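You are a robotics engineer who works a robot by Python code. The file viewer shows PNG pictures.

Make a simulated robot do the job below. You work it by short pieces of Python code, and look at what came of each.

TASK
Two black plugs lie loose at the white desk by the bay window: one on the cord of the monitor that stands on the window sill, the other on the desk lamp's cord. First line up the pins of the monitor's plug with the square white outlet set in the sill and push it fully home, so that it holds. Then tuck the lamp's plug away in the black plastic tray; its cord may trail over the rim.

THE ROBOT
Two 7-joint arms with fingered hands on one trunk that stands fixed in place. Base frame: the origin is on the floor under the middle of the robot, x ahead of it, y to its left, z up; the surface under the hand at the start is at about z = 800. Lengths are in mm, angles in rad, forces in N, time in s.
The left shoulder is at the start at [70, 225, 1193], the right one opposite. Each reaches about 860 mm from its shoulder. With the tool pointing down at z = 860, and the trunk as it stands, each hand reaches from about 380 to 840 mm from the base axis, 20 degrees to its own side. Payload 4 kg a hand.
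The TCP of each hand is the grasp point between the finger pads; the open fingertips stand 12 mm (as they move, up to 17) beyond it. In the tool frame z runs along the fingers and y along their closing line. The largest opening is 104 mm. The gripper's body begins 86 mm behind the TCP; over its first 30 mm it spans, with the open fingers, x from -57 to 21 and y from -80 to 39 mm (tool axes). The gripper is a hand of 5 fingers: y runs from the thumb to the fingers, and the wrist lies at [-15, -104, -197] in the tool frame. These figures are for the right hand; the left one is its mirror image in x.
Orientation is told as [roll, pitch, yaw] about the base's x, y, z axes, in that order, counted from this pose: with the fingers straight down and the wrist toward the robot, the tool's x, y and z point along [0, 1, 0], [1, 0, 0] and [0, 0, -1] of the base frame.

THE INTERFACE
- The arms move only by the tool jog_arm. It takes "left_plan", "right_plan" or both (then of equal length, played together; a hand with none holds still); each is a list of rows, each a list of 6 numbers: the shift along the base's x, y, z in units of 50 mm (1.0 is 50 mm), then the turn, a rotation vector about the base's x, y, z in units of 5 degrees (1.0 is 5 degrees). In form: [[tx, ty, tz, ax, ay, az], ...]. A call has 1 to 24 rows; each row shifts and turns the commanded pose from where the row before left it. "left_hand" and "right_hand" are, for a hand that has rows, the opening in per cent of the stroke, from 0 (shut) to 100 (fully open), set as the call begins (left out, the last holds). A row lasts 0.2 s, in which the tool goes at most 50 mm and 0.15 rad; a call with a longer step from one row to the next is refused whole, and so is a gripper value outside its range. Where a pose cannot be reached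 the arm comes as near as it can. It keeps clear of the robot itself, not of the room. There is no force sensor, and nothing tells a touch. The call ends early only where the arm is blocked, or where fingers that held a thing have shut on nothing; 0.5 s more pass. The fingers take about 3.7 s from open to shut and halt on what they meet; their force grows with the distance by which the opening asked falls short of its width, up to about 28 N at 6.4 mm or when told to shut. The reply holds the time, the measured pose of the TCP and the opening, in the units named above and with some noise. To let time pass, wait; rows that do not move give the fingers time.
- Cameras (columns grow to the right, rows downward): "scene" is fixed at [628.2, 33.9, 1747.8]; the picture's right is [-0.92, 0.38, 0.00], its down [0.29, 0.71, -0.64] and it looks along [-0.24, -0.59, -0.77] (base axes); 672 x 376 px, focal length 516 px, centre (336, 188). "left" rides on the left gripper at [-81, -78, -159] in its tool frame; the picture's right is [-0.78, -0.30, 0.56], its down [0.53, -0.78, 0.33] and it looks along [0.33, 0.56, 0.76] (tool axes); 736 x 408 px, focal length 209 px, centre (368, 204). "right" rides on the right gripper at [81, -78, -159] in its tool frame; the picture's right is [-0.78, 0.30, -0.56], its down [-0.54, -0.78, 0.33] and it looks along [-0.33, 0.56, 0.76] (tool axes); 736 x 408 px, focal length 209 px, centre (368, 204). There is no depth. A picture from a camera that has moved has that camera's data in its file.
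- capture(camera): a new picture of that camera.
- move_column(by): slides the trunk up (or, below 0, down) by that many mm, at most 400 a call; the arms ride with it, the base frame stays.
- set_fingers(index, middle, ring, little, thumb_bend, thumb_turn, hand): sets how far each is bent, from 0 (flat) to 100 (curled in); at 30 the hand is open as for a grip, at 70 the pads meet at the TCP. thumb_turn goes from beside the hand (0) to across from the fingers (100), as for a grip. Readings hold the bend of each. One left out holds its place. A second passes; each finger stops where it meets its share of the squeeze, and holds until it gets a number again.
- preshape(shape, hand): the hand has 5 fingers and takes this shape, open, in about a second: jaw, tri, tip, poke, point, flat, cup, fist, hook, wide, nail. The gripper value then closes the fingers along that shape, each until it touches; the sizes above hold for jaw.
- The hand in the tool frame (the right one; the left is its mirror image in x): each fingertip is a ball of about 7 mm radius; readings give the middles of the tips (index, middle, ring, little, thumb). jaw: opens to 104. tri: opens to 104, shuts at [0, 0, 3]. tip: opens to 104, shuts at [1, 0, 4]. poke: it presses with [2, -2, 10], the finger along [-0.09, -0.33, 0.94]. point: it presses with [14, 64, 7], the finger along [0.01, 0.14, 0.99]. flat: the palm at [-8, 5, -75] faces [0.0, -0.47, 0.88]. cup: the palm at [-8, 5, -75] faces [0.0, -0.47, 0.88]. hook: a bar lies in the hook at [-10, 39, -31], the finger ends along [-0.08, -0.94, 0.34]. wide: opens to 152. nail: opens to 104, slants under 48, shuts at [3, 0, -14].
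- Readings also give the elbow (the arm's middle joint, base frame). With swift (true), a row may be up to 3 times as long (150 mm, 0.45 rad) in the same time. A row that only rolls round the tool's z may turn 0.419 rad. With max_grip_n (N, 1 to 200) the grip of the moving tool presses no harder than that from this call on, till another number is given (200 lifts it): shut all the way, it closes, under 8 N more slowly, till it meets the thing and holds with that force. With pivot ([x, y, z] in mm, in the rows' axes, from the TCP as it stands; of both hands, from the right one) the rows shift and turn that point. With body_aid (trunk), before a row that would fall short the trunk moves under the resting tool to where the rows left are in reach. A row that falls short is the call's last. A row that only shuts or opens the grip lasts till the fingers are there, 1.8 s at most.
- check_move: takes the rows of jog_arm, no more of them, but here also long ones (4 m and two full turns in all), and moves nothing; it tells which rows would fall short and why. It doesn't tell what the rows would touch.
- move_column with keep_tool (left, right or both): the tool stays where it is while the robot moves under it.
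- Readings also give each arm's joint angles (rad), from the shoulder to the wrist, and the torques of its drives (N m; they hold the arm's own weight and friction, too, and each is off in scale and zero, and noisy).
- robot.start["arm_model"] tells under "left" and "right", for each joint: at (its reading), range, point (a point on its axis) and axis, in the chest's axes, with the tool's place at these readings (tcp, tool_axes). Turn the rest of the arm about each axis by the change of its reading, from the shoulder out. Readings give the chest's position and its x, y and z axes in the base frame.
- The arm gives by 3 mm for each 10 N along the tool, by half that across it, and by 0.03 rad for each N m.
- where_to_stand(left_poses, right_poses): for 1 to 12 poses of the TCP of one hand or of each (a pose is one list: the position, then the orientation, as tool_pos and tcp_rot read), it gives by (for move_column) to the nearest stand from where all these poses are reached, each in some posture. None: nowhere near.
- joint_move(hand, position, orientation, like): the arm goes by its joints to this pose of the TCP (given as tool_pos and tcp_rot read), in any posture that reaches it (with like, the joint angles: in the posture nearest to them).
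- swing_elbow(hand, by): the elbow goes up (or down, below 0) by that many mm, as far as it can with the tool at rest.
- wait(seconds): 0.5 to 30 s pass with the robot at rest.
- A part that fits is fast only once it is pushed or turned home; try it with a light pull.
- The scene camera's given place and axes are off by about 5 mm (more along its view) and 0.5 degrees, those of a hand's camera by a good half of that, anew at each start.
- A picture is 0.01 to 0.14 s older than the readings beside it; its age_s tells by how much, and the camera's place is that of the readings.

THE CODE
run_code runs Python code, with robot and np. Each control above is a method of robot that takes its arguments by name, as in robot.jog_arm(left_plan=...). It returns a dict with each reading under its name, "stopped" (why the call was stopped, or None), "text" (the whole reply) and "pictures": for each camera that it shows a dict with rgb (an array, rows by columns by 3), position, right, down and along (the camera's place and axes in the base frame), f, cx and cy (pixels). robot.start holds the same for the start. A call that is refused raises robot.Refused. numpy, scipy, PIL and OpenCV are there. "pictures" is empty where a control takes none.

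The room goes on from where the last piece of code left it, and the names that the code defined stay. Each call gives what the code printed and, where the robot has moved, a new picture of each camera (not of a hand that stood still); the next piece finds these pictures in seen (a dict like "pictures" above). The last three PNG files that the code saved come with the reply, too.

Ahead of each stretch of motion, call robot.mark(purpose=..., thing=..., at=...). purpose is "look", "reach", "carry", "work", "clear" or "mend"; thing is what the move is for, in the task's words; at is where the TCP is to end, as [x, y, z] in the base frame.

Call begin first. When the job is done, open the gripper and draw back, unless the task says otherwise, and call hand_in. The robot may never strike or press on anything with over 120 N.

Request:
begin()

```text
The code runs in /workdir/runs/start0.
clock: 0.0
left_tool_pos: [470.5, -54.2, 1222.3]
left_tcp_rot: [0.0, 0.001, 0.003]
left_finger_gap: 103.4
left_shape: jaw
left_bend: [30.0, 30.0, 30.0, 30.0, 30.0, 97.0]
left_fingertips: [[-5.7, 58.1, 3.3], [10.1, 59.2, 3.9], [27.9, 60.2, -0.7], [43.1, 57.0, -19.3], [-0.4, -59.1, 2.6]]
left_joint angles: [1.822, 0.098, -1.115, 1.682, 1.19, -1.997, 1.412]
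left_joint torques: [14.45, 1.32, 6.27, 0.81, -0.8, -0.13, 0.18]
left_elbow: [386.1, 235.4, 1283.8]
right_tool_pos: [369.6, -423.6, 1142.0]
right_tcp_rot: [0.001, 0.001, 0.001]
right_finger_gap: 103.8
right_shape: jaw
right_bend: [30.0, 30.0, 30.0, 30.0, 30.0, 97.0]
right_fingertips: [[6.5, 58.1, 3.9], [-11.1, 58.8, 4.0], [-28.2, 59.2, -0.2], [-42.7, 57.1, -19.4], [-0.1, -59.4, 2.1]]
right_joint angles: [0.707, 2.211, -0.524, 2.208, 1.932, -0.883, 0.311]
right_joint torques: [0.77, 8.73, 7.15, -3.49, -0.37, 0.79, 0.13]
right_elbow: [-41.7, -496.8, 1347.2]
trunk travel left (down, up): [-688.0, 252.0]
chest position: [-0.1, -0.3, 1192.9]
chest axes: [[1.0, 0.0002, -0.0001], [-0.0002, 1.0, 0.0002], [0.0001, -0.0002, 1.0]]
at 0 s; pictures: scene, right, left
```

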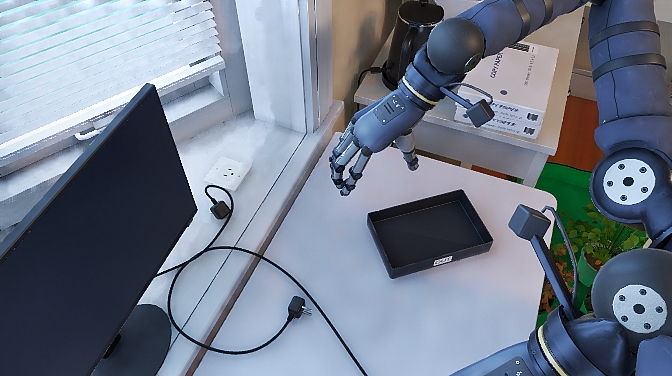

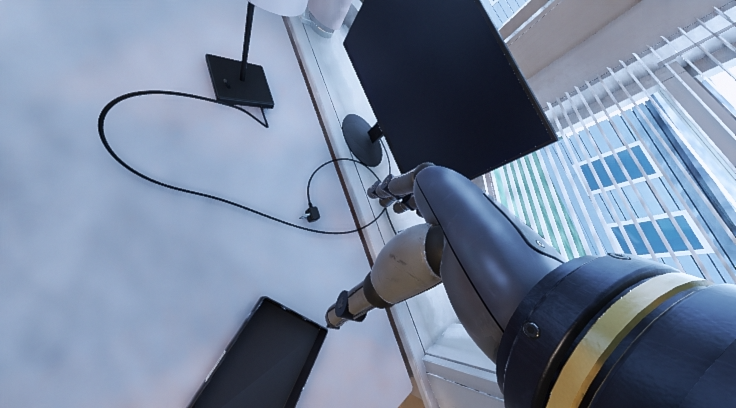

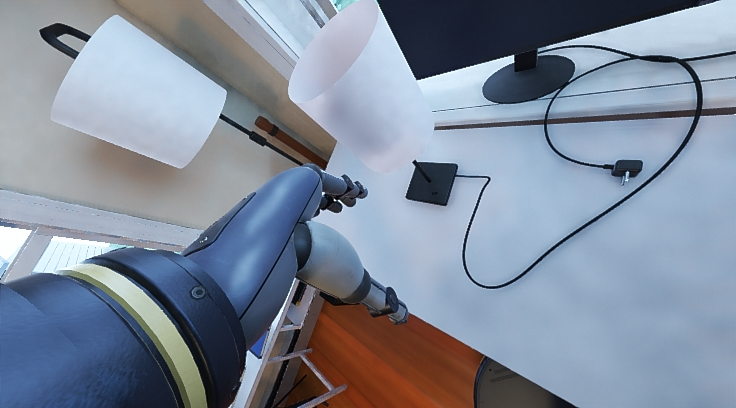

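```python
from PIL import Image
import json
S=robot.start
print(S.keys())
P0=S['pictures']
for k,p in P0.items():
    print(k,{a:(np.round(b,4).tolist() if a!='rgb' else b.shape) for a,b in p.items()})
print(S['arm_model'])
def crop(p,x0,y0,x1,y1,s,name,gain=1.0,gamma=1.0):
    a=p['rgb'] if isinstance(p,dict) else p
    a=np.asarray(a,float)[y0:y1,x0:x1]
    a=np.clip(255*((a/255)**gamma)*gain,0,255).astype(np.uint8)
    im=Image.fromarray(a).resize(((x1-x0)*s,(y1-y0)*s),Image.BICUBIC)
    im.save(name)
crop(P0['scene'],130,130,370,376,4,'a.png')
crop(P0['scene'],190,145,270,235,11,'b.png',gamma=0.8)
crop(P0['left'],520,20,736,220,5,'c.png',gamma=0.8)
```

```text
dict_keys(['stopped', 'text', 'clock', 'left_tool_pos', 'left_tcp_rot', 'left_finger_gap', 'left_shape', 'left_bend', 'left_fingertips', 'left_joint angles', 'left_joint torques', 'left_elbow', 'right_tool_pos', 'right_tcp_rot', 'right_finger_gap', 'right_shape', 'right_bend', 'right_fingertips', 'right_joint angles', 'right_joint torques', 'right_elbow', 'trunk travel left (down, up)', 'chest position', 'chest axes', 'pictures', 'arm_model'])
scene {'position': [628.2, 33.9, 1747.8], 'right': [-0.9243, 0.3816, 0.0], 'down': [0.2937, 0.7113, -0.6386], 'along': [-0.2437, -0.5903, -0.7695], 'f': 516.5, 'cx': 336.0, 'cy': 188.0, 'age_s': 0.102, 'rgb': (376, 672, 3)}
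right {'position': [292.1, -343.0, 1300.8], 'right': [0.2967, -0.7767, 0.5556], 'down': [-0.7768, -0.5348, -0.3326], 'along': [0.5554, -0.3329, -0.762], 'f': 208.7, 'cx': 368.0, 'cy': 204.0, 'age_s': 0.093, 'rgb': (408, 736, 3)}
left {'position': [391.6, -134.5, 1380.9], 'right': [-0.2948, -0.7771, -0.5561], 'down': [-0.7779, 0.533, -0.3326], 'along': [0.5548, 0.3346, -0.7617], 'f': 208.7, 'cx': 368.0, 'cy': 204.0, 'age_s': 0.098, 'rgb': (408, 736, 3)}
{'left': {'at': [1.82247, 0.09721, -1.11596, 1.68232, 1.19049, -1.99683, 1.41249], 'range': [[-1.15192, 2.96706], [-0.40143, 2.56563], [-2.56563, 2.56563], [0.03491, 2.51327], [-2.86234, 2.86234], [-2.00713, 2.00713], [-3.00197, 3.00197]], 'point': [[69.8, 155.2, 0.0], [69.8, 225.2, 0.0], [165.3, 234.8, 24.6], [387.4, 239.4, 90.8], [393.4, 150.1, 138.1], [365.6, -39.5, 226.0], [398.6, -39.4, 182.0]], 'axis': [[0.0, -1.0, 0.0002], [-0.2491, 0.0002, 0.9685], [-0.9639, -0.097, -0.2479], [0.265, -0.4374, -0.8593], [0.1322, 0.8993, -0.417], [-0.7885, -0.1595, -0.594], [-0.6016, -0.0007, 0.7988]], 'slides': [False, False, False, False, False, False, False], 'tcp': [470.0, -54.4, 28.7], 'tool_axes': [[-0.0019, 1.0, -0.0006], [1.0, 0.0019, -0.0003], [-0.0003, -0.0006, -1.0]]}, 'right': {'at': [0.70756, 2.21186, -0.5243, 2.20854, 1.93225, -0.88383, 0.31049], 'range': [[-1.15192, 2.96706], [-0.40143, 2.56563], [-2.56563, 2.56563], [0.03491, 2.51327], [-2.86234, 2.86234], [-2.00713, 2.00713], [-3.00197, 3.00197]], 'point': [[69.8, -154.8, 0.1], [69.8, -224.8, 0.1], [31.4, -304.1, 45.1], [-40.1, -495.2, 155.3], [60.8, -488.2, 159.4], [265.2, -438.3, 146.0], [298.3, -438.3, 102.0]], 'axis': [[0.0, -1.0, 0.0002], [-0.7599, -0.0001, -0.6501], [-0.3887, -0.8014, 0.4545], [-0.0706, 0.5178, 0.8526], [0.9695, 0.2367, -0.0635], [0.2445, -0.9521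, 0.1837], [0.6017, 0.0004, -0.7987]], 'slides': [False, False, False, False, False, False, False], 'tcp': [369.6, -423.2, -51.3], 'tool_axes': [[-0.0005, 1.0, 0.0001], [1.0, 0.0005, -0.0002], [-0.0002, 0.0001, -1.0]]}}
at 0 s; pictures: a.png, b.png, c.png
```

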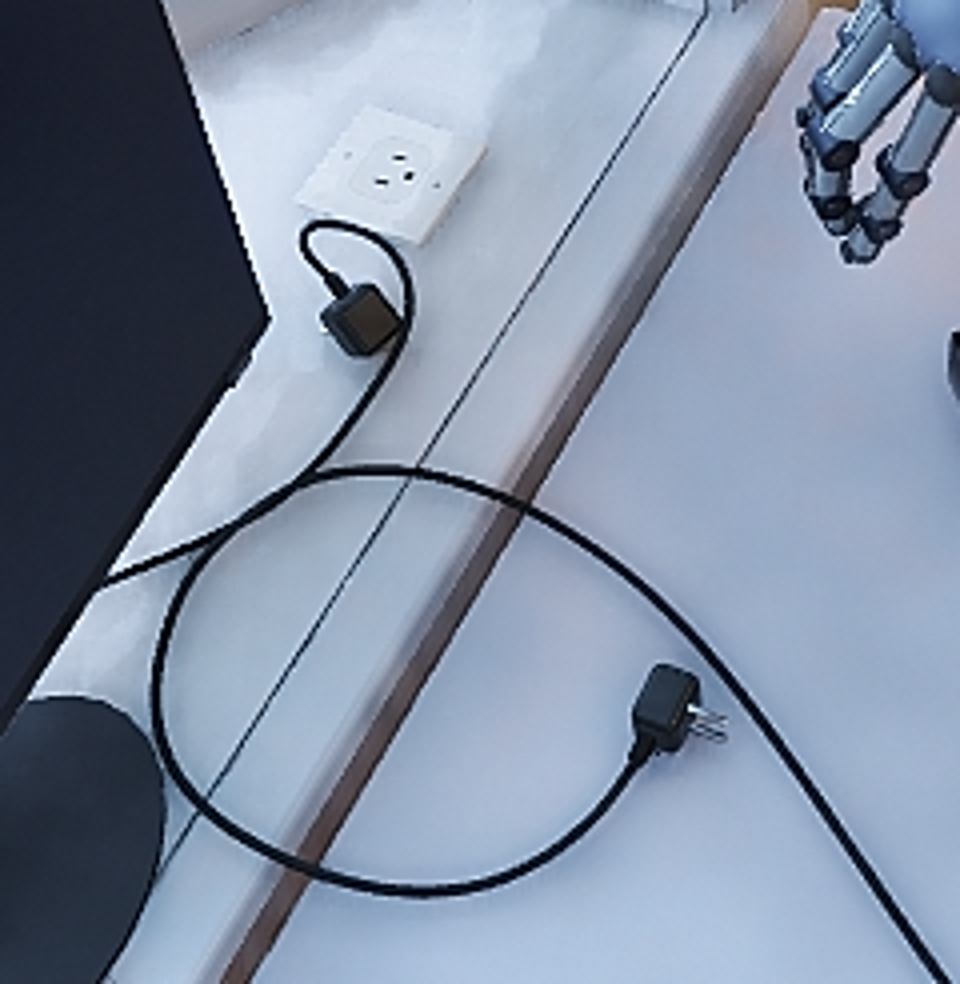

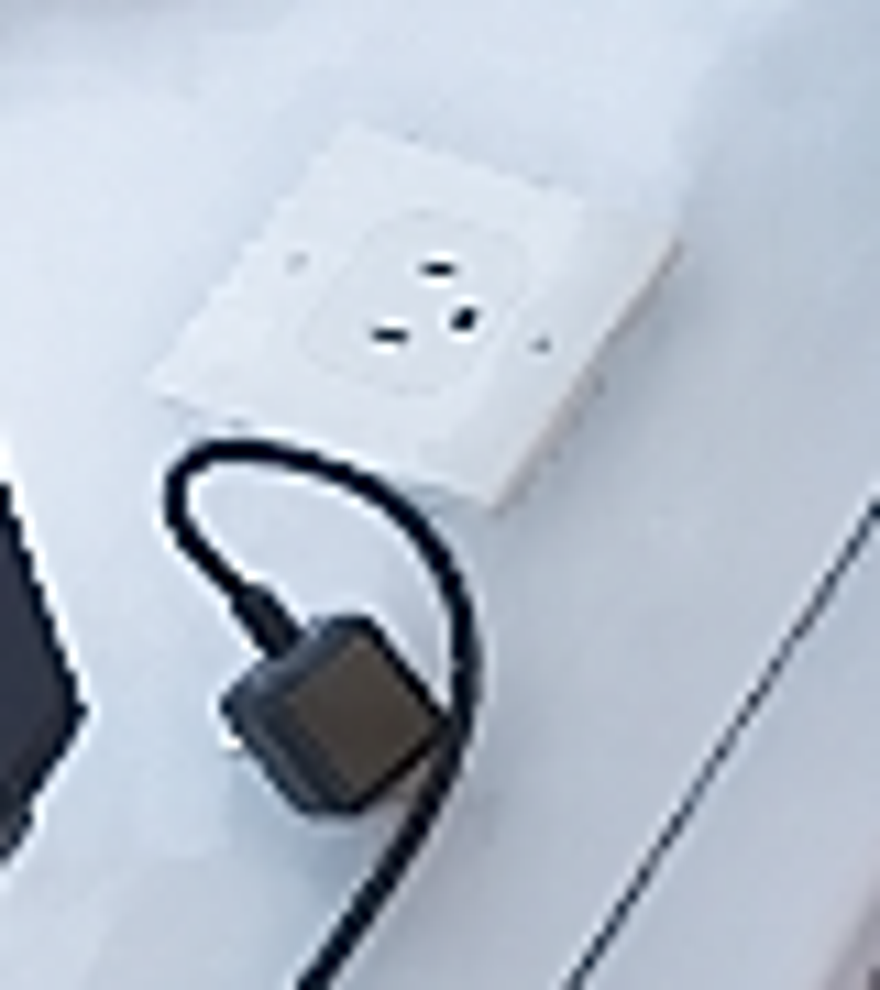

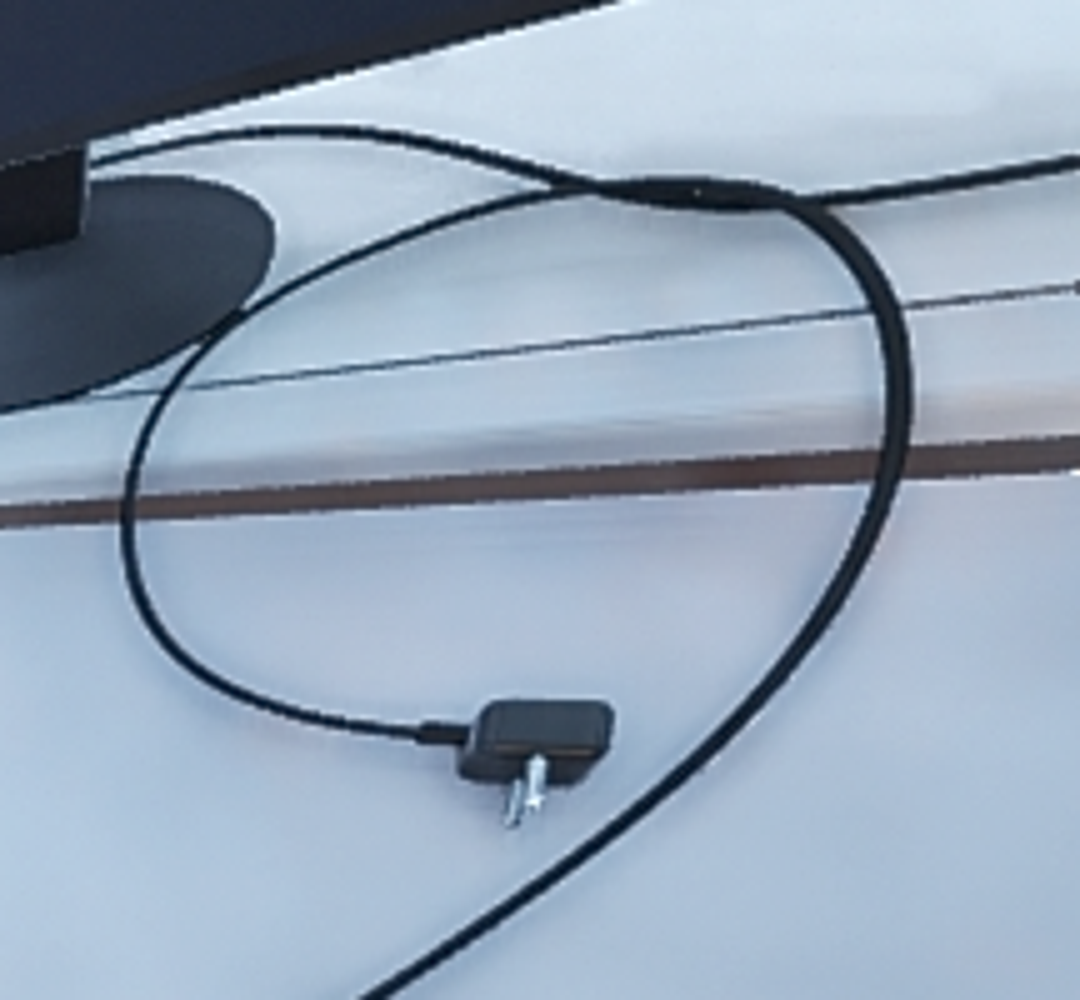

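```python
import cv2
from scipy.spatial.transform import Rotation as Rot
def ray(p,u,v):
    d=np.array(p['along'])+np.array(p['right'])*(u-p['cx'])/p['f']+np.array(p['down'])*(v-p['cy'])/p['f']
    return np.array(p['position'],float),d/np.linalg.norm(d)
def onz(p,u,v,z):
    o,d=ray(p,u,v); return o+d*(z-o[2])/d[2]
def proj(p,X):
    X=np.asarray(X,float)-np.array(p['position'])
    z=X@np.array(p['along'])
    return np.stack([p['cx']+p['f']*(X@np.array(p['right']))/z,p['cy']+p['f']*(X@np.array(p['down']))/z],-1)
def tri(obs):
    A=np.zeros((3,3));b=np.zeros(3);rs=[]
    for p,u,v in obs:
        o,d=ray(p,u,v);M=np.eye(3)-np.outer(d,d);A+=M;b+=M@o;rs.append((o,M))
    X=np.linalg.solve(A,b)
    return X,[round(float(np.linalg.norm(M@(X-o))),1) for o,M in rs]
def avg(cam,n=8):
    ps=[]
    for i in range(n):
        r=robot.capture(camera=cam); ps.append(r['pictures'][cam])
    q=dict(ps[0]); q['rgb']=np.mean([p['rgb'].astype(float) for p in ps],0)
    for k in ['position','right','down','along']:
        q[k]=np.mean([p[k] for p in ps],0)
    q['all']=ps
    return q
A0={c:avg(c,10) for c in ['scene','left','right']}
for c in A0:
    print(c,np.std([p['rgb'].astype(float) for p in A0[c]['all']],0).mean(), np.std([p['position'] for p in A0[c]['all']],0))
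print(robot.capture(camera='scene')['text'])
crop(A0['scene'],190,145,270,235,11,'b.png',gamma=0.7)
crop(A0['right'],270,100,470,300,5,'a.png',gamma=0.8)
crop(A0['scene'],0,0,672,376,2,'c.png',gamma=0.8)
```

```text
scene 0.7052245040539032 [1.13686838e-13 7.10542736e-15 2.27373675e-13]
left 5.854647432910445 [5.68434189e-14 0.00000000e+00 2.27373675e-13]
right 4.5897746789116125 [5.68434189e-14 0.00000000e+00 2.27373675e-13]
taken
at 0 s; pictures: b.png, a.png, c.png
```

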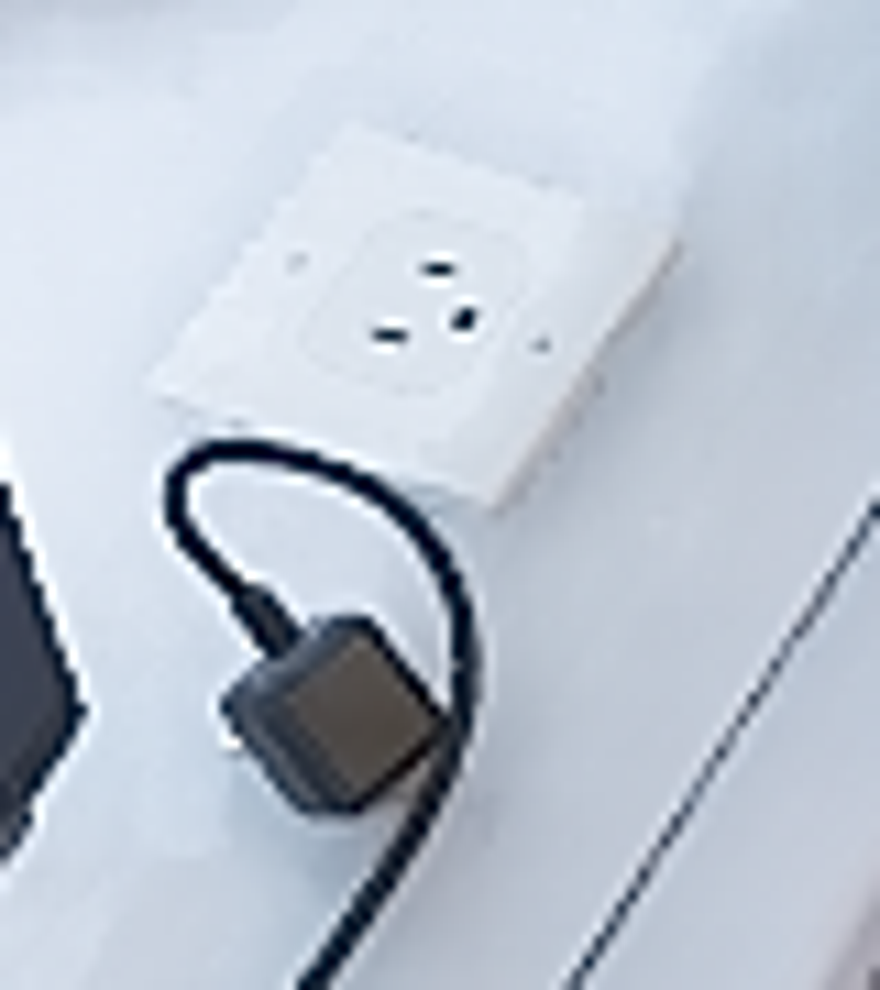

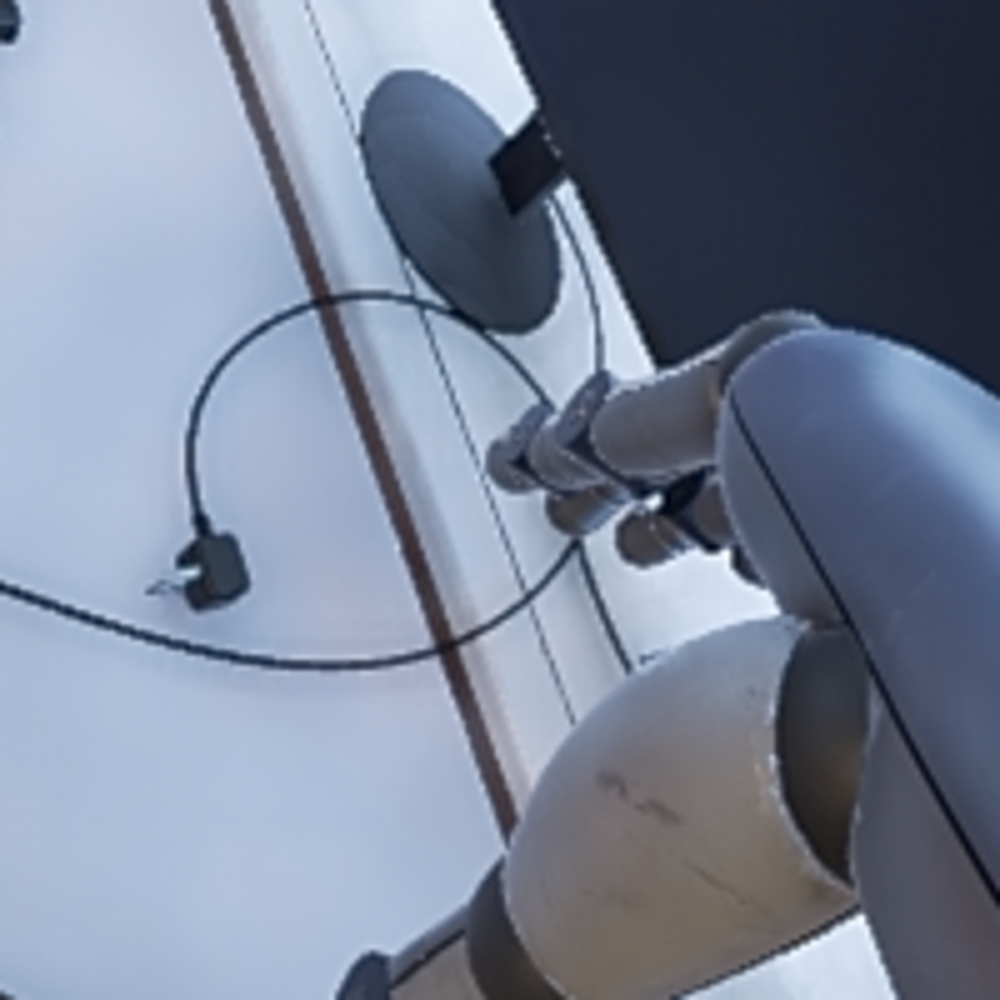

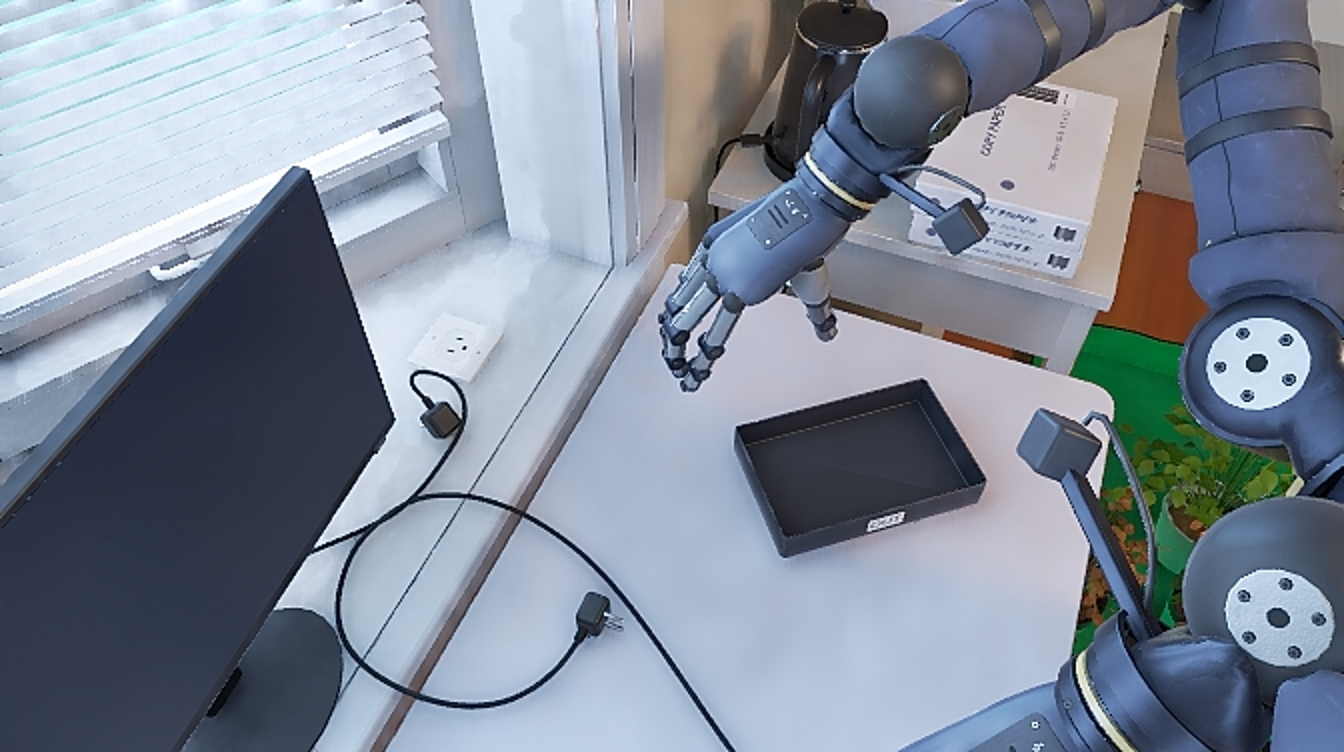

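```python
sc,L,R=A0['scene'],A0['left'],A0['right']
np.set_printoptions(precision=1,suppress=True,linewidth=160)
print('lamp plug',tri([(sc,296.3,307),(L,627.4,168.4),(R,312.6,214)]))
print('lamp relief end',tri([(sc,130+636/4,130+765/4),(L,520+418/5,20+733/5),(R,270+200/5,100+513/5)]))
# seam line: intersect planes
def plane(p,a,b):
    o,d1=ray(p,*a);o,d2=ray(p,*b);n=np.cross(d1,d2);n/=np.linalg.norm(n);return n,n@o
def lineint(pl,p,uv):
    o,d=ray(p,*uv);return o+d*(pl[1]-pl[0]@o)/(pl[0]@d)
plL=plane(L,(520+200/5,20+385/5),(520+1070/5,20+288/5))
plR=plane(R,(270+305/5,100),(270+573/5,100+720/5))
for uv in [(130+700/4,130+20/4),(130+420/4,130+462/4),(130+205/4,130+795/4)]:
    print('seam',lineint(plL,sc,uv),lineint(plR,sc,uv))
plL=plane(L,(520,20+528/5),(520+1075/5,20+472/5))
plR=plane(R,(270+208/5,100),(270+500/5,100+835/5))
for uv in [(130+760/4,130+130/4),(130+540/4,130+490/4),(130+250/4,130+980/4)]:
    print('desk edge',lineint(plL,sc,uv),lineint(plR,sc,uv))
print('mon top corner',tri([(sc,151,84),(R,557,141)]))
print('tray corner',tri([(sc,367.5,213.5),(R,327,329)]),tri([(sc,390,271),(R,263,297)]))
for z in [800,820,840]:
    print(z,'outlet',onz(sc,190+420/11,145+305/11,z),'plug',onz(sc,190+340/11,145+715/11,z+25))
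```

```text
lamp plug (array([ 520.8, -424.1,  821.5]), [2.7, 0.6, 2.3])
lamp relief end (array([ 544.3, -403.7,  819.7]), [1.1, 0.2, 1.1])
seam [ 337.3 -880.3  809.9] [ 338.7 -875.8  814.6]
seam [ 594.7 -615.   816.6] [ 594.6 -615.6  815.7]
seam [ 740.1 -470.7  815.7] [ 740.6 -473.   811.6]
desk edge [ 334.5 -781.4  803.7] [ 333.1 -785.3  799.1]
desk edge [ 538.2 -589.6  791.8] [ 537.6 -593.7  785.7]
desk edge [ 742.3 -385.2  792.1] [ 743.  -387.8  786.2]
mon top corner (array([ 650.8, -641.1, 1248.4]), [1.9, 1.9])
tray corner (array([ 307.2, -557.6,  850.5]), [4.0, 4.0]) (array([ 318.9, -417.2,  837.2]), [5.2, 5.2])
800 outlet [ 553.1 -838.6  800. ] plug [ 599.  -713.2  825. ]
820 outlet [ 554.7 -820.2  820. ] plug [ 599.6 -697.   845. ]
840 outlet [ 556.3 -801.8  840. ] plug [ 600.2 -680.8  865. ]
at 0 s; pictures: none, as the robot has not moved
```

```python
from PIL import ImageDraw
def topview(p,xc,yc,half,z,res,name=None,gamma=1.0,grid=50):
    # picture up = +x, right = -y
    n=int(2*half*res)
    j,i=np.meshgrid(np.arange(n),np.arange(n))
    X=np.stack([xc+half-(i+.5)/res,yc+half-(j+.5)/res,np.full(i.shape,z,float)],-1)
    uv=proj(p,X).astype(np.float32)-0.5
    a=cv2.remap(np.asarray(p['rgb'],np.float32),uv[...,0],uv[...,1],cv2.INTER_CUBIC)
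    a=(255*(np.clip(a,0,255)/255)**gamma).astype(np.uint8)
    im=Image.fromarray(a);d=ImageDraw.Draw(im)
    if grid:
        for x in np.arange(np.ceil((xc-half)/grid)*grid,xc+half,grid):
            r=(xc+half-x)*res;d.text((2,r),str(int(x)),fill='red')
            for y in np.arange(np.ceil((yc-half)/grid)*grid,yc+half,grid):
                c=(yc+half-y)*res;d.line([c-3,r,c+3,r],fill='red');d.line([c,r-3,c,r+3],fill='red')
        for y in np.arange(np.ceil((yc-half)/grid)*grid,yc+half,grid):
            d.text(((yc+half-y)*res,2),str(int(y)),fill='red')
    if name: im.save(name)
    return im
topview(sc,480,-600,400,812,1.25,'a.png',0.8,100)
topview(sc,555,-823,60,820,8,'b.png',2.0,20)
topview(sc,590,-720,80,845,6,'c.png',0.6,20)
print('mon bottom corner',[onz(sc,197,209,z) for z in (900,920,940,960)])
for y in [0,-20,-45,-60,-90]:
  for lean in [0,10,20,30]:
    Rm=Rot.from_euler('xyz',[0,-np.radians(lean),np.radians(y)])
    r=robot.where_to_stand(right_poses=[[555,-823,835,0,-np.radians(lean),np.radians(y)]])
    print(y,lean,r['text'].replace('\n',' ')[:150])
```

```text
mon bottom corner [array([ 646.3, -673.9,  900. ]), array([ 645.9, -657.2,  920. ]), array([ 645.5, -640.5,  940. ]), array([ 645. , -623.8,  960. ])]
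0 0 by: None
0 10 by: None
0 20 by: None
0 30 by: None
-20 0 by: None
-20 10 by: None
-20 20 by: None
-20 30 by: None
-45 0 by: None
-45 10 by: None
-45 20 by: -200.0
-45 30 by: -200.0
-60 0 by: None
-60 10 by: None
-60 20 by: -200.0
-60 30 by: -200.0
-90 0 by: None
-90 10 by: None
-90 20 by: None
-90 30 by: None
at 0 s; pictures: scene, a.png, b.png, c.png
```

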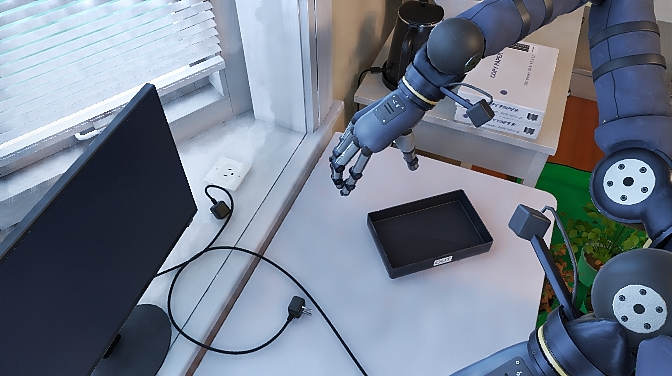

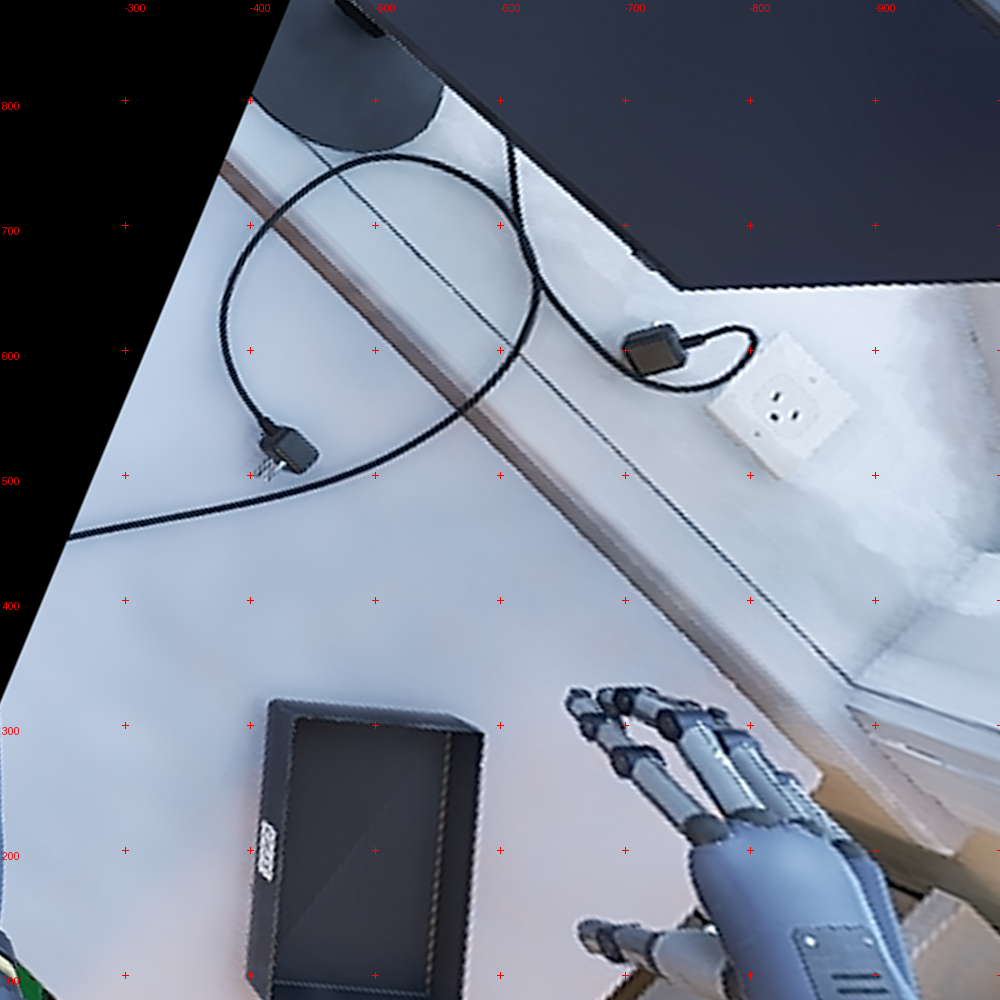

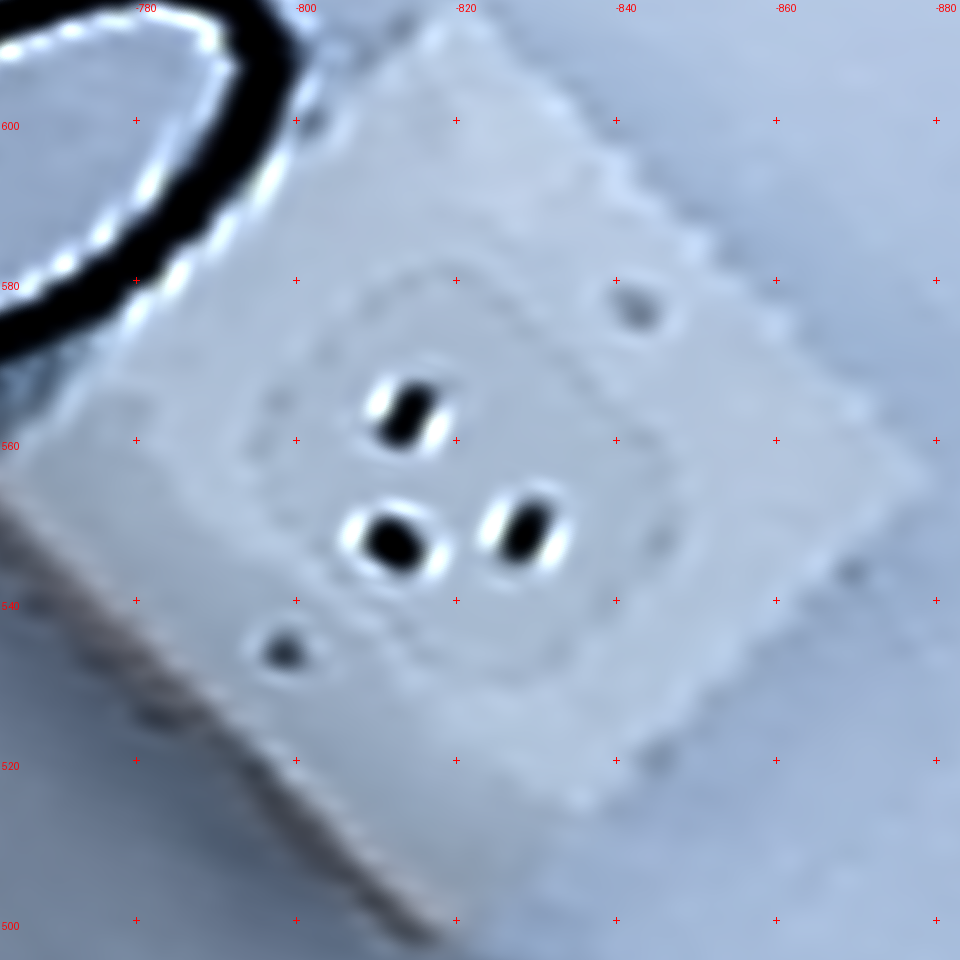

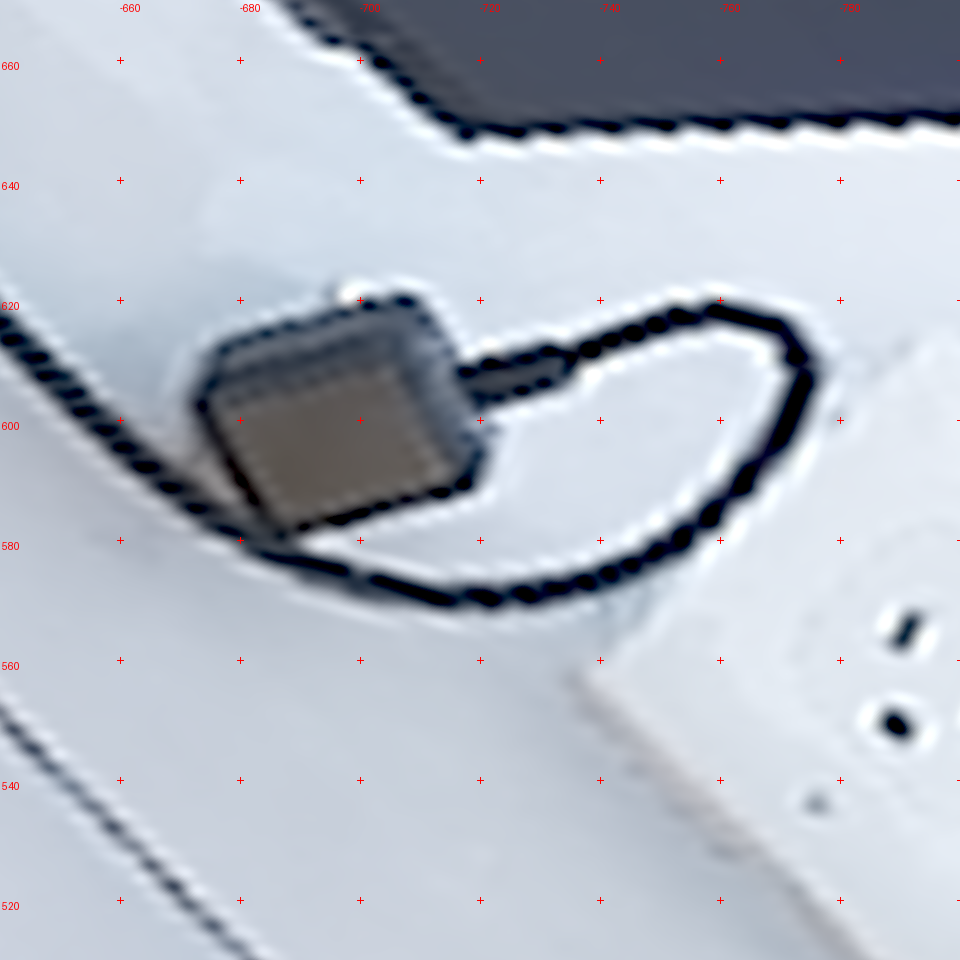

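```python
crop(sc,280,288,320,328,22,'a.png',gamma=0.8)
crop(L,600,150,650,195,20,'b.png',gamma=0.8)
crop(R,293,198,328,228,26,'c.png',gamma=0.8)
```

```text
at 0 s; pictures: a.png, b.png, c.png
```

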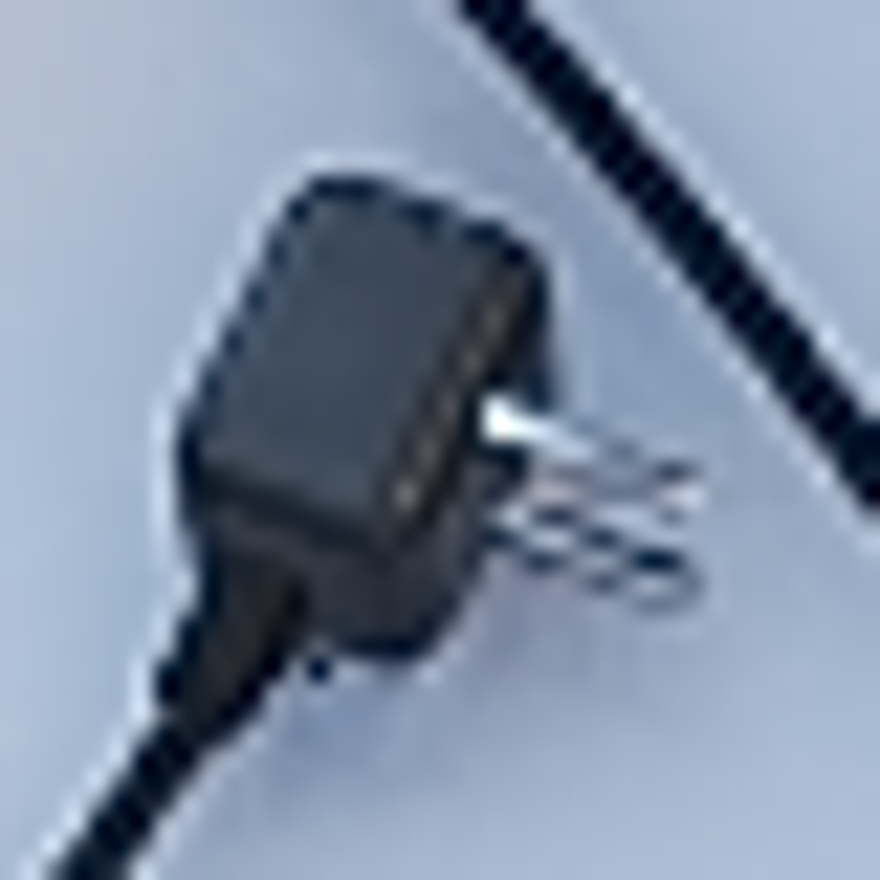

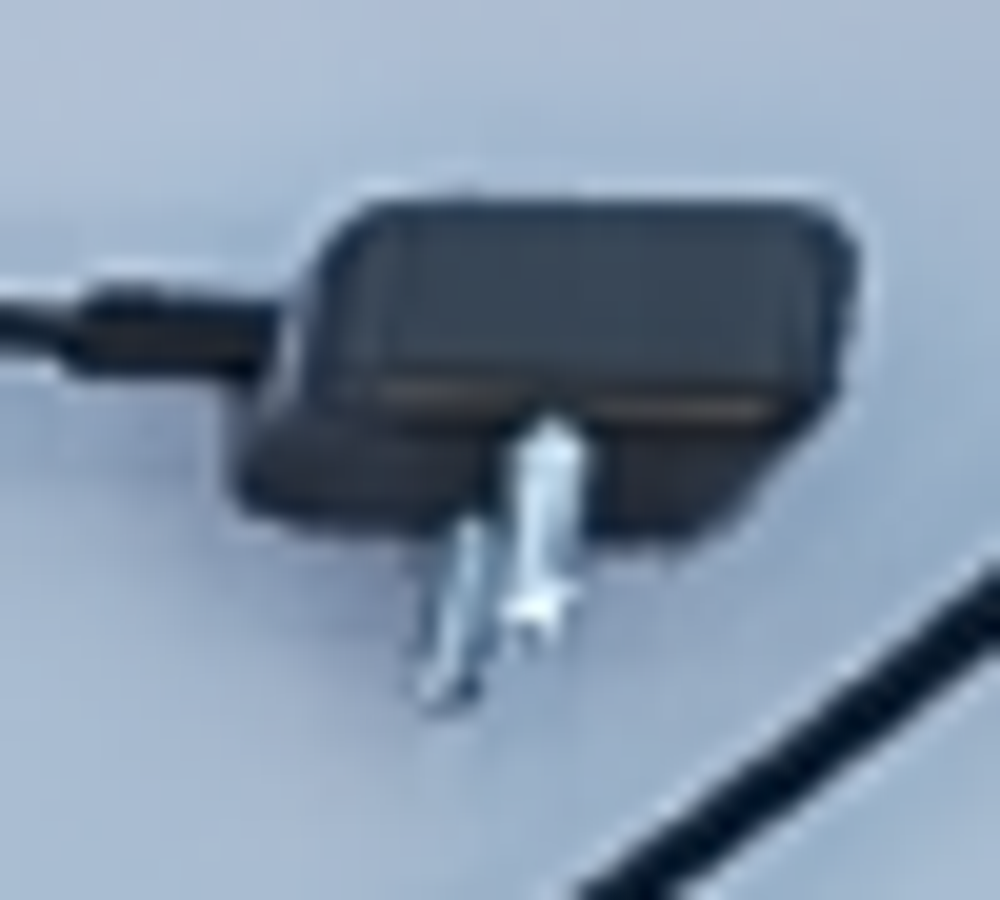

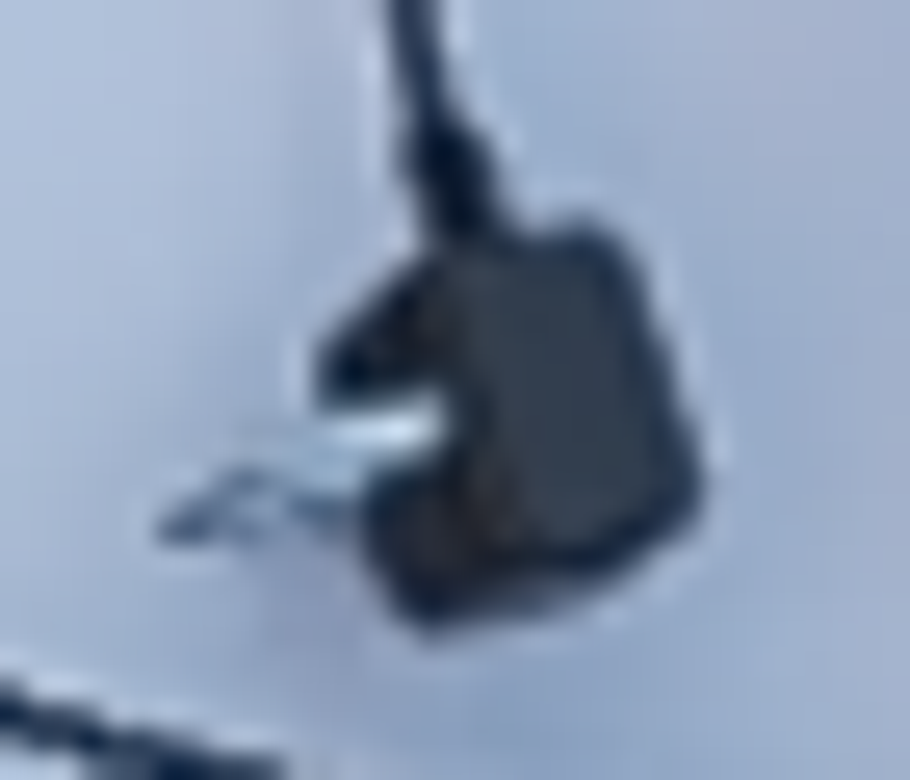

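```python
from scipy.interpolate import splprep,splev
from scipy.ndimage import map_coordinates,gaussian_filter
def trace(p,pts,n=200,w=3.0):
    g=np.asarray(p['rgb'],float).mean(2)
    pts=np.array(pts,float)
    for it in range(3):
        tck,_=splprep(pts.T,s=0 if it==0 else len(pts)*0.08,k=min(3,len(pts)-1))
        t=np.linspace(0,1,n);c=np.array(splev(t,tck)).T;d=np.array(splev(t,tck,der=1)).T;d/=np.linalg.norm(d,axis=1)[:,None]
        nn=np.stack([-d[:,1],d[:,0]],1);s=np.linspace(-w,w,25)
        q=c[:,None]+s[None,:,None]*nn[:,None]
        v=map_coordinates(g,[q[...,1]-.5,q[...,0]-.5],order=1,mode='nearest')
        wt=np.clip((v.max(1,keepdims=True)+v.min(1,keepdims=True))/2-v,0,None)+1e-6
        pts=c+((wt*s).sum(1)/wt.sum(1))[:,None]*nn
    return pts
lampS=trace(sc,[(130+x/4,130+y/4) for x,y in [(630,772),(560,852),(430,891),(300,865),(200,800),(158,700),(185,585),(230,530),(310,478),(400,470),(520,508),(620,570),(720,675),(830,825),(940,975)]])
lampL=trace(L,[(520+x/5,20+y/5) for x,y in [(410,732),(280,708),(170,650),(127,520),(165,400),(240,315),(400,238),(560,190),(700,188),(830,218),(890,330),(890,470),(830,620),(700,760),(530,890),(370,995)]]+[(560,243),(525,272),(492,287),(468,272),(465,245),(478,203),(489,181)],300)
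lampR=trace(R,[(270+x/5,100+y/5) for x,y in [(198,505),(192,420),(240,345),(320,303),(400,298),(480,335),(545,405),(585,480),(575,545),(510,612),(420,655),(310,665),(150,635),(0,585)]]+[(230,202),(170,187),(125,166),(101,128),(118,99),(160,92),(215,100)],300)
def match(pa,ca,pb,cb,step=8):
    out=[];j0=0
    for i in range(0,len(ca),step):
        best=[]
        for j in range(len(cb)):
            X,e=tri([(pa,*ca[i]),(pb,*cb[j])]);best.append((e[0],X))
        e=np.array([b[0] for b in best])
        js=[j for j in range(1,len(e)-1) if e[j]<=e[j-1] and e[j]<e[j+1] and e[j]<4 and 780<best[j][1][2]<1100]
        print(i,[(j,np.round(best[j][1]).tolist()) for j in js])
match(sc,lampS,L,lampL,10)
print()
match(R,lampR[150:],L,lampL,12)
print('lamp base',tri([(L,432,183),(R,241,82)]))
print('tray',[onz(sc,*uv,845) for uv in [(367.5,213.5),(390,271),(493,240),(462,189.5)]])
```

```text
0 [(34, [569.0, -290.0, 1059.0])]
10 [(10, [584.0, -392.0, 796.0]), (26, [591.0, -321.0, 955.0])]
20 [(23, [624.0, -362.0, 850.0])]
30 [(28, [662.0, -381.0, 829.0])]
40 [(34, [696.0, -403.0, 829.0])]
50 [(41, [726.0, -433.0, 832.0])]
60 [(50, [747.0, -471.0, 839.0])]
70 [(61, [750.0, -524.0, 828.0])]
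80 [(74, [732.0, -566.0, 831.0])]
90 [(89, [702.0, -606.0, 822.0])]
100 [(102, [660.0, -620.0, 825.0]), (106, [661.0, -649.0, 786.0])]
110 [(105, [618.0, -565.0, 890.0]), (109, [618.0, -591.0, 852.0])]
120 [(101, [586.0, -480.0, 984.0]), (106, [584.0, -500.0, 957.0]), (117, [579.0, -561.0, 863.0])]
130 [(87, [567.0, -393.0, 1073.0]), (129, [545.0, -542.0, 838.0])]
140 [(141, [518.0, -508.0, 825.0])]
150 [(154, [498.0, -468.0, 814.0])]
160 [(167, [483.0, -425.0, 809.0])]
170 [(20, [517.0, -264.0, 1073.0]), (179, [473.0, -380.0, 809.0])]
180 [(190, [465.0, -337.0, 811.0])]
190 [(201, [458.0, -294.0, 813.0])]

0 [(203, [457.0, -286.0, 806.0])]
12 [(213, [447.0, -243.0, 808.0])]
24 [(222, [437.0, -203.0, 803.0])]
36 [(230, [426.0, -167.0, 799.0])]
48 [(237, [420.0, -133.0, 802.0])]
60 [(244, [422.0, -99.0, 804.0])]
72 [(246, [421.0, -93.0, 856.0])]
84 [(241, [413.0, -118.0, 948.0]), (251, [433.0, -81.0, 889.0])]
96 [(230, [412.0, -154.0, 1023.0]), (259, [461.0, -77.0, 910.0])]
108 [(221, [418.0, -176.0, 1055.0]), (265, [485.0, -88.0, 926.0])]
120 [(210, [423.0, -199.0, 1077.0]), (272, [507.0, -108.0, 936.0])]
132 [(199, [426.0, -219.0, 1092.0]), (277, [526.0, -126.0, 935.0])]
144 [(284, [547.0, -150.0, 935.0])]
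lamp base (array([ 723.6, -108.1,  830.1]), [0.6, 0.6])
tray [array([ 306.3, -565.6,  845. ]), array([ 324.7, -417.5,  845. ]), array([  92.1, -402.1,  845. ]), array([  80.1, -545.6,  845. ])]
at 0 s; pictures: none, as the robot has not moved
```

```python
R0=np.array([[0,1,0],[1,0,0],[0,0,-1]],float).T
def Rrpy(r): return Rot.from_euler('xyz',r).as_matrix()@R0
def rpy(Rm): return Rot.from_matrix(Rm@R0.T).as_euler('xyz')
def Rh(yaw,lean,roll=0):
    # lean about the hand's x, then roll about the level closing line, then yaw
    return (Rot.from_euler('z',yaw,degrees=True)*Rot.from_euler('x',roll,degrees=True)*Rot.from_euler('y',-lean,degrees=True)).as_matrix()@R0
AM=S['arm_model']['right']
def fk(q,chest=np.array([0,0,1193.])):
    Rm=np.eye(3);t=np.zeros(3);pts=[]
    for i in range(7):
        p=np.array(AM['point'][i]);a=np.array(AM['axis'][i]);a=a/np.linalg.norm(a)
        pts.append(Rm@p+t+chest)
        Ri=Rot.from_rotvec(a*(q[i]-AM['at'][i])).as_matrix()
        t=Rm@(p-Ri@p)+t;Rm=Rm@Ri
    return Rm@np.array(AM['tcp'])+t+chest,Rm@np.array(AM['tool_axes']).T,np.array(pts)
cmd={'p':np.array(S['right_tool_pos']),'R':Rrpy(S['right_tcp_rot'])}
def rows_to(way,vmax=35,wmax=6.5,p0=None,Rs=None,nmin=1):
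    p=cmd['p'] if p0 is None else np.array(p0,float);Rm=cmd['R'] if Rs is None else Rs
    rows=[]
    for (p1,R1) in way:
        p1=np.array(p1,float);rv=np.degrees(Rot.from_matrix(R1@Rm.T).as_rotvec())
        n=max(nmin,int(np.ceil(max(np.linalg.norm(p1-p)/vmax,np.linalg.norm(rv)/wmax))))
        rows+=[list((p1-p)/50/n)+list(rv/5/n)]*n
        p,Rm=p1,R1
    return [[float(x) for x in r] for r in rows]
last=None
def show(r):
    global last;last=r
    print('t',r['clock'],'stopped',r['stopped'],'pos',r['right_tool_pos'],'rot',r['right_tcp_rot'],'gap',r['right_finger_gap'])
    print(' err',np.array(r['right_tool_pos'])-cmd['p'],np.degrees(Rot.from_matrix(Rrpy(r['right_tcp_rot'])@cmd['R'].T).as_rotvec()).round(2).tolist(),'chest',r['chest position'],'elbow',r['right_elbow'])
    print(' bend',r['right_bend'],'tips',r['right_fingertips'])
    print(' q',r['right_joint angles'],'tau',r['right_joint torques'])
def go(way,vmax=35,wmax=6.5,nmin=1,pad=0,**kw):
    rows=rows_to(way,vmax,wmax,nmin=nmin)+[[0.]*6]*pad
    r=robot.jog_arm(right_plan=rows,**kw)
    cmd['p']=np.array(way[-1][0],float);cmd['R']=way[-1][1]
    show(r);return r
for yaw,lean,roll in [(-45,10,0),(-45,12,0),(-45,14,0),(-45,16,0),(-45,18,0),(-45,12,20),(-45,14,20),(-45,16,20)]:
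    print(yaw,lean,roll,robot.where_to_stand(right_poses=[[555,-820,835]+list(map(float,rpy(Rh(yaw,lean,roll))))])['text'])
print(robot.check_move(right_plan=rows_to([([520,-590,950+170],Rh(-65,15))]))['text'])
print('desk near edge',onz(sc,555,200,800),onz(sc,537,325,800),onz(L,420,325,800),onz(L,560,405,800))
print(np.linalg.norm(np.subtract(AM['point'][3],AM['point'][1])),np.linalg.norm(np.subtract(AM['point'][5],AM['point'][3])))
```

```text
-45 10 0 by: None
-45 12 0 by: None
-45 14 0 by: None
-45 16 0 by: None
-45 18 0 by: None
-45 12 20 by: None
-45 14 20 by: None
-45 16 20 by: None
every row is in reach
right fingertips at the last pose, as now bent (base frame): [[550.0, -638.0, 1132.0], [535.0, -647.0, 1131.0], [519.0, -653.0, 1135.0], [503.0, -653.0, 1153.0], [497.0, -538.0, 1103.0]]
desk near edge [-131.6 -463.9  800. ] [  97.7 -221.6  800. ] [407.7 104.6 800. ] [221.9 -86.  800. ]
330.5770863202711 310.69629865835225
at 0 s; pictures: scene
```

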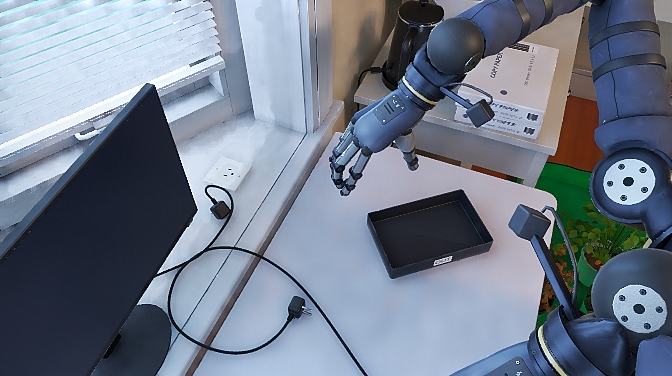

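```python
def chk(p,Rm,dz=0):
    rows=rows_to([(np.array(p,float)+[0,0,dz],Rm)],45,8)
    return robot.check_move(right_plan=rows)['text'].split('\n')[0][:230]
for dz in [100,150,200]:
  for lean in [10,14,17,20,25]:
    Rm=Rh(-45,lean);w=np.array([555,-820,835+dz])+Rm@[-15,-104,-197]
    print(dz,lean,round(np.linalg.norm(w-[70,-225,1193])),chk([555,-820,835],Rm,dz))
crop(L,300,250,736,408,3,'a.png',gamma=0.6)
```

```text
100 10 639 every row is in reach
100 14 629 every row is in reach
100 17 622 every row is in reach
100 20 615 every row is in reach
100 25 606 every row is in reach
150 10 635 every row is in reach
150 14 623 every row is in reach
150 17 616 every row is in reach
150 20 609 every row is in reach
150 25 598 every row is in reach
200 10 634 every row is in reach
200 14 622 every row is in reach
200 17 614 every row is in reach
200 20 606 every row is in reach
200 25 594 every row is in reach
at 0 s; pictures: scene, a.png
```

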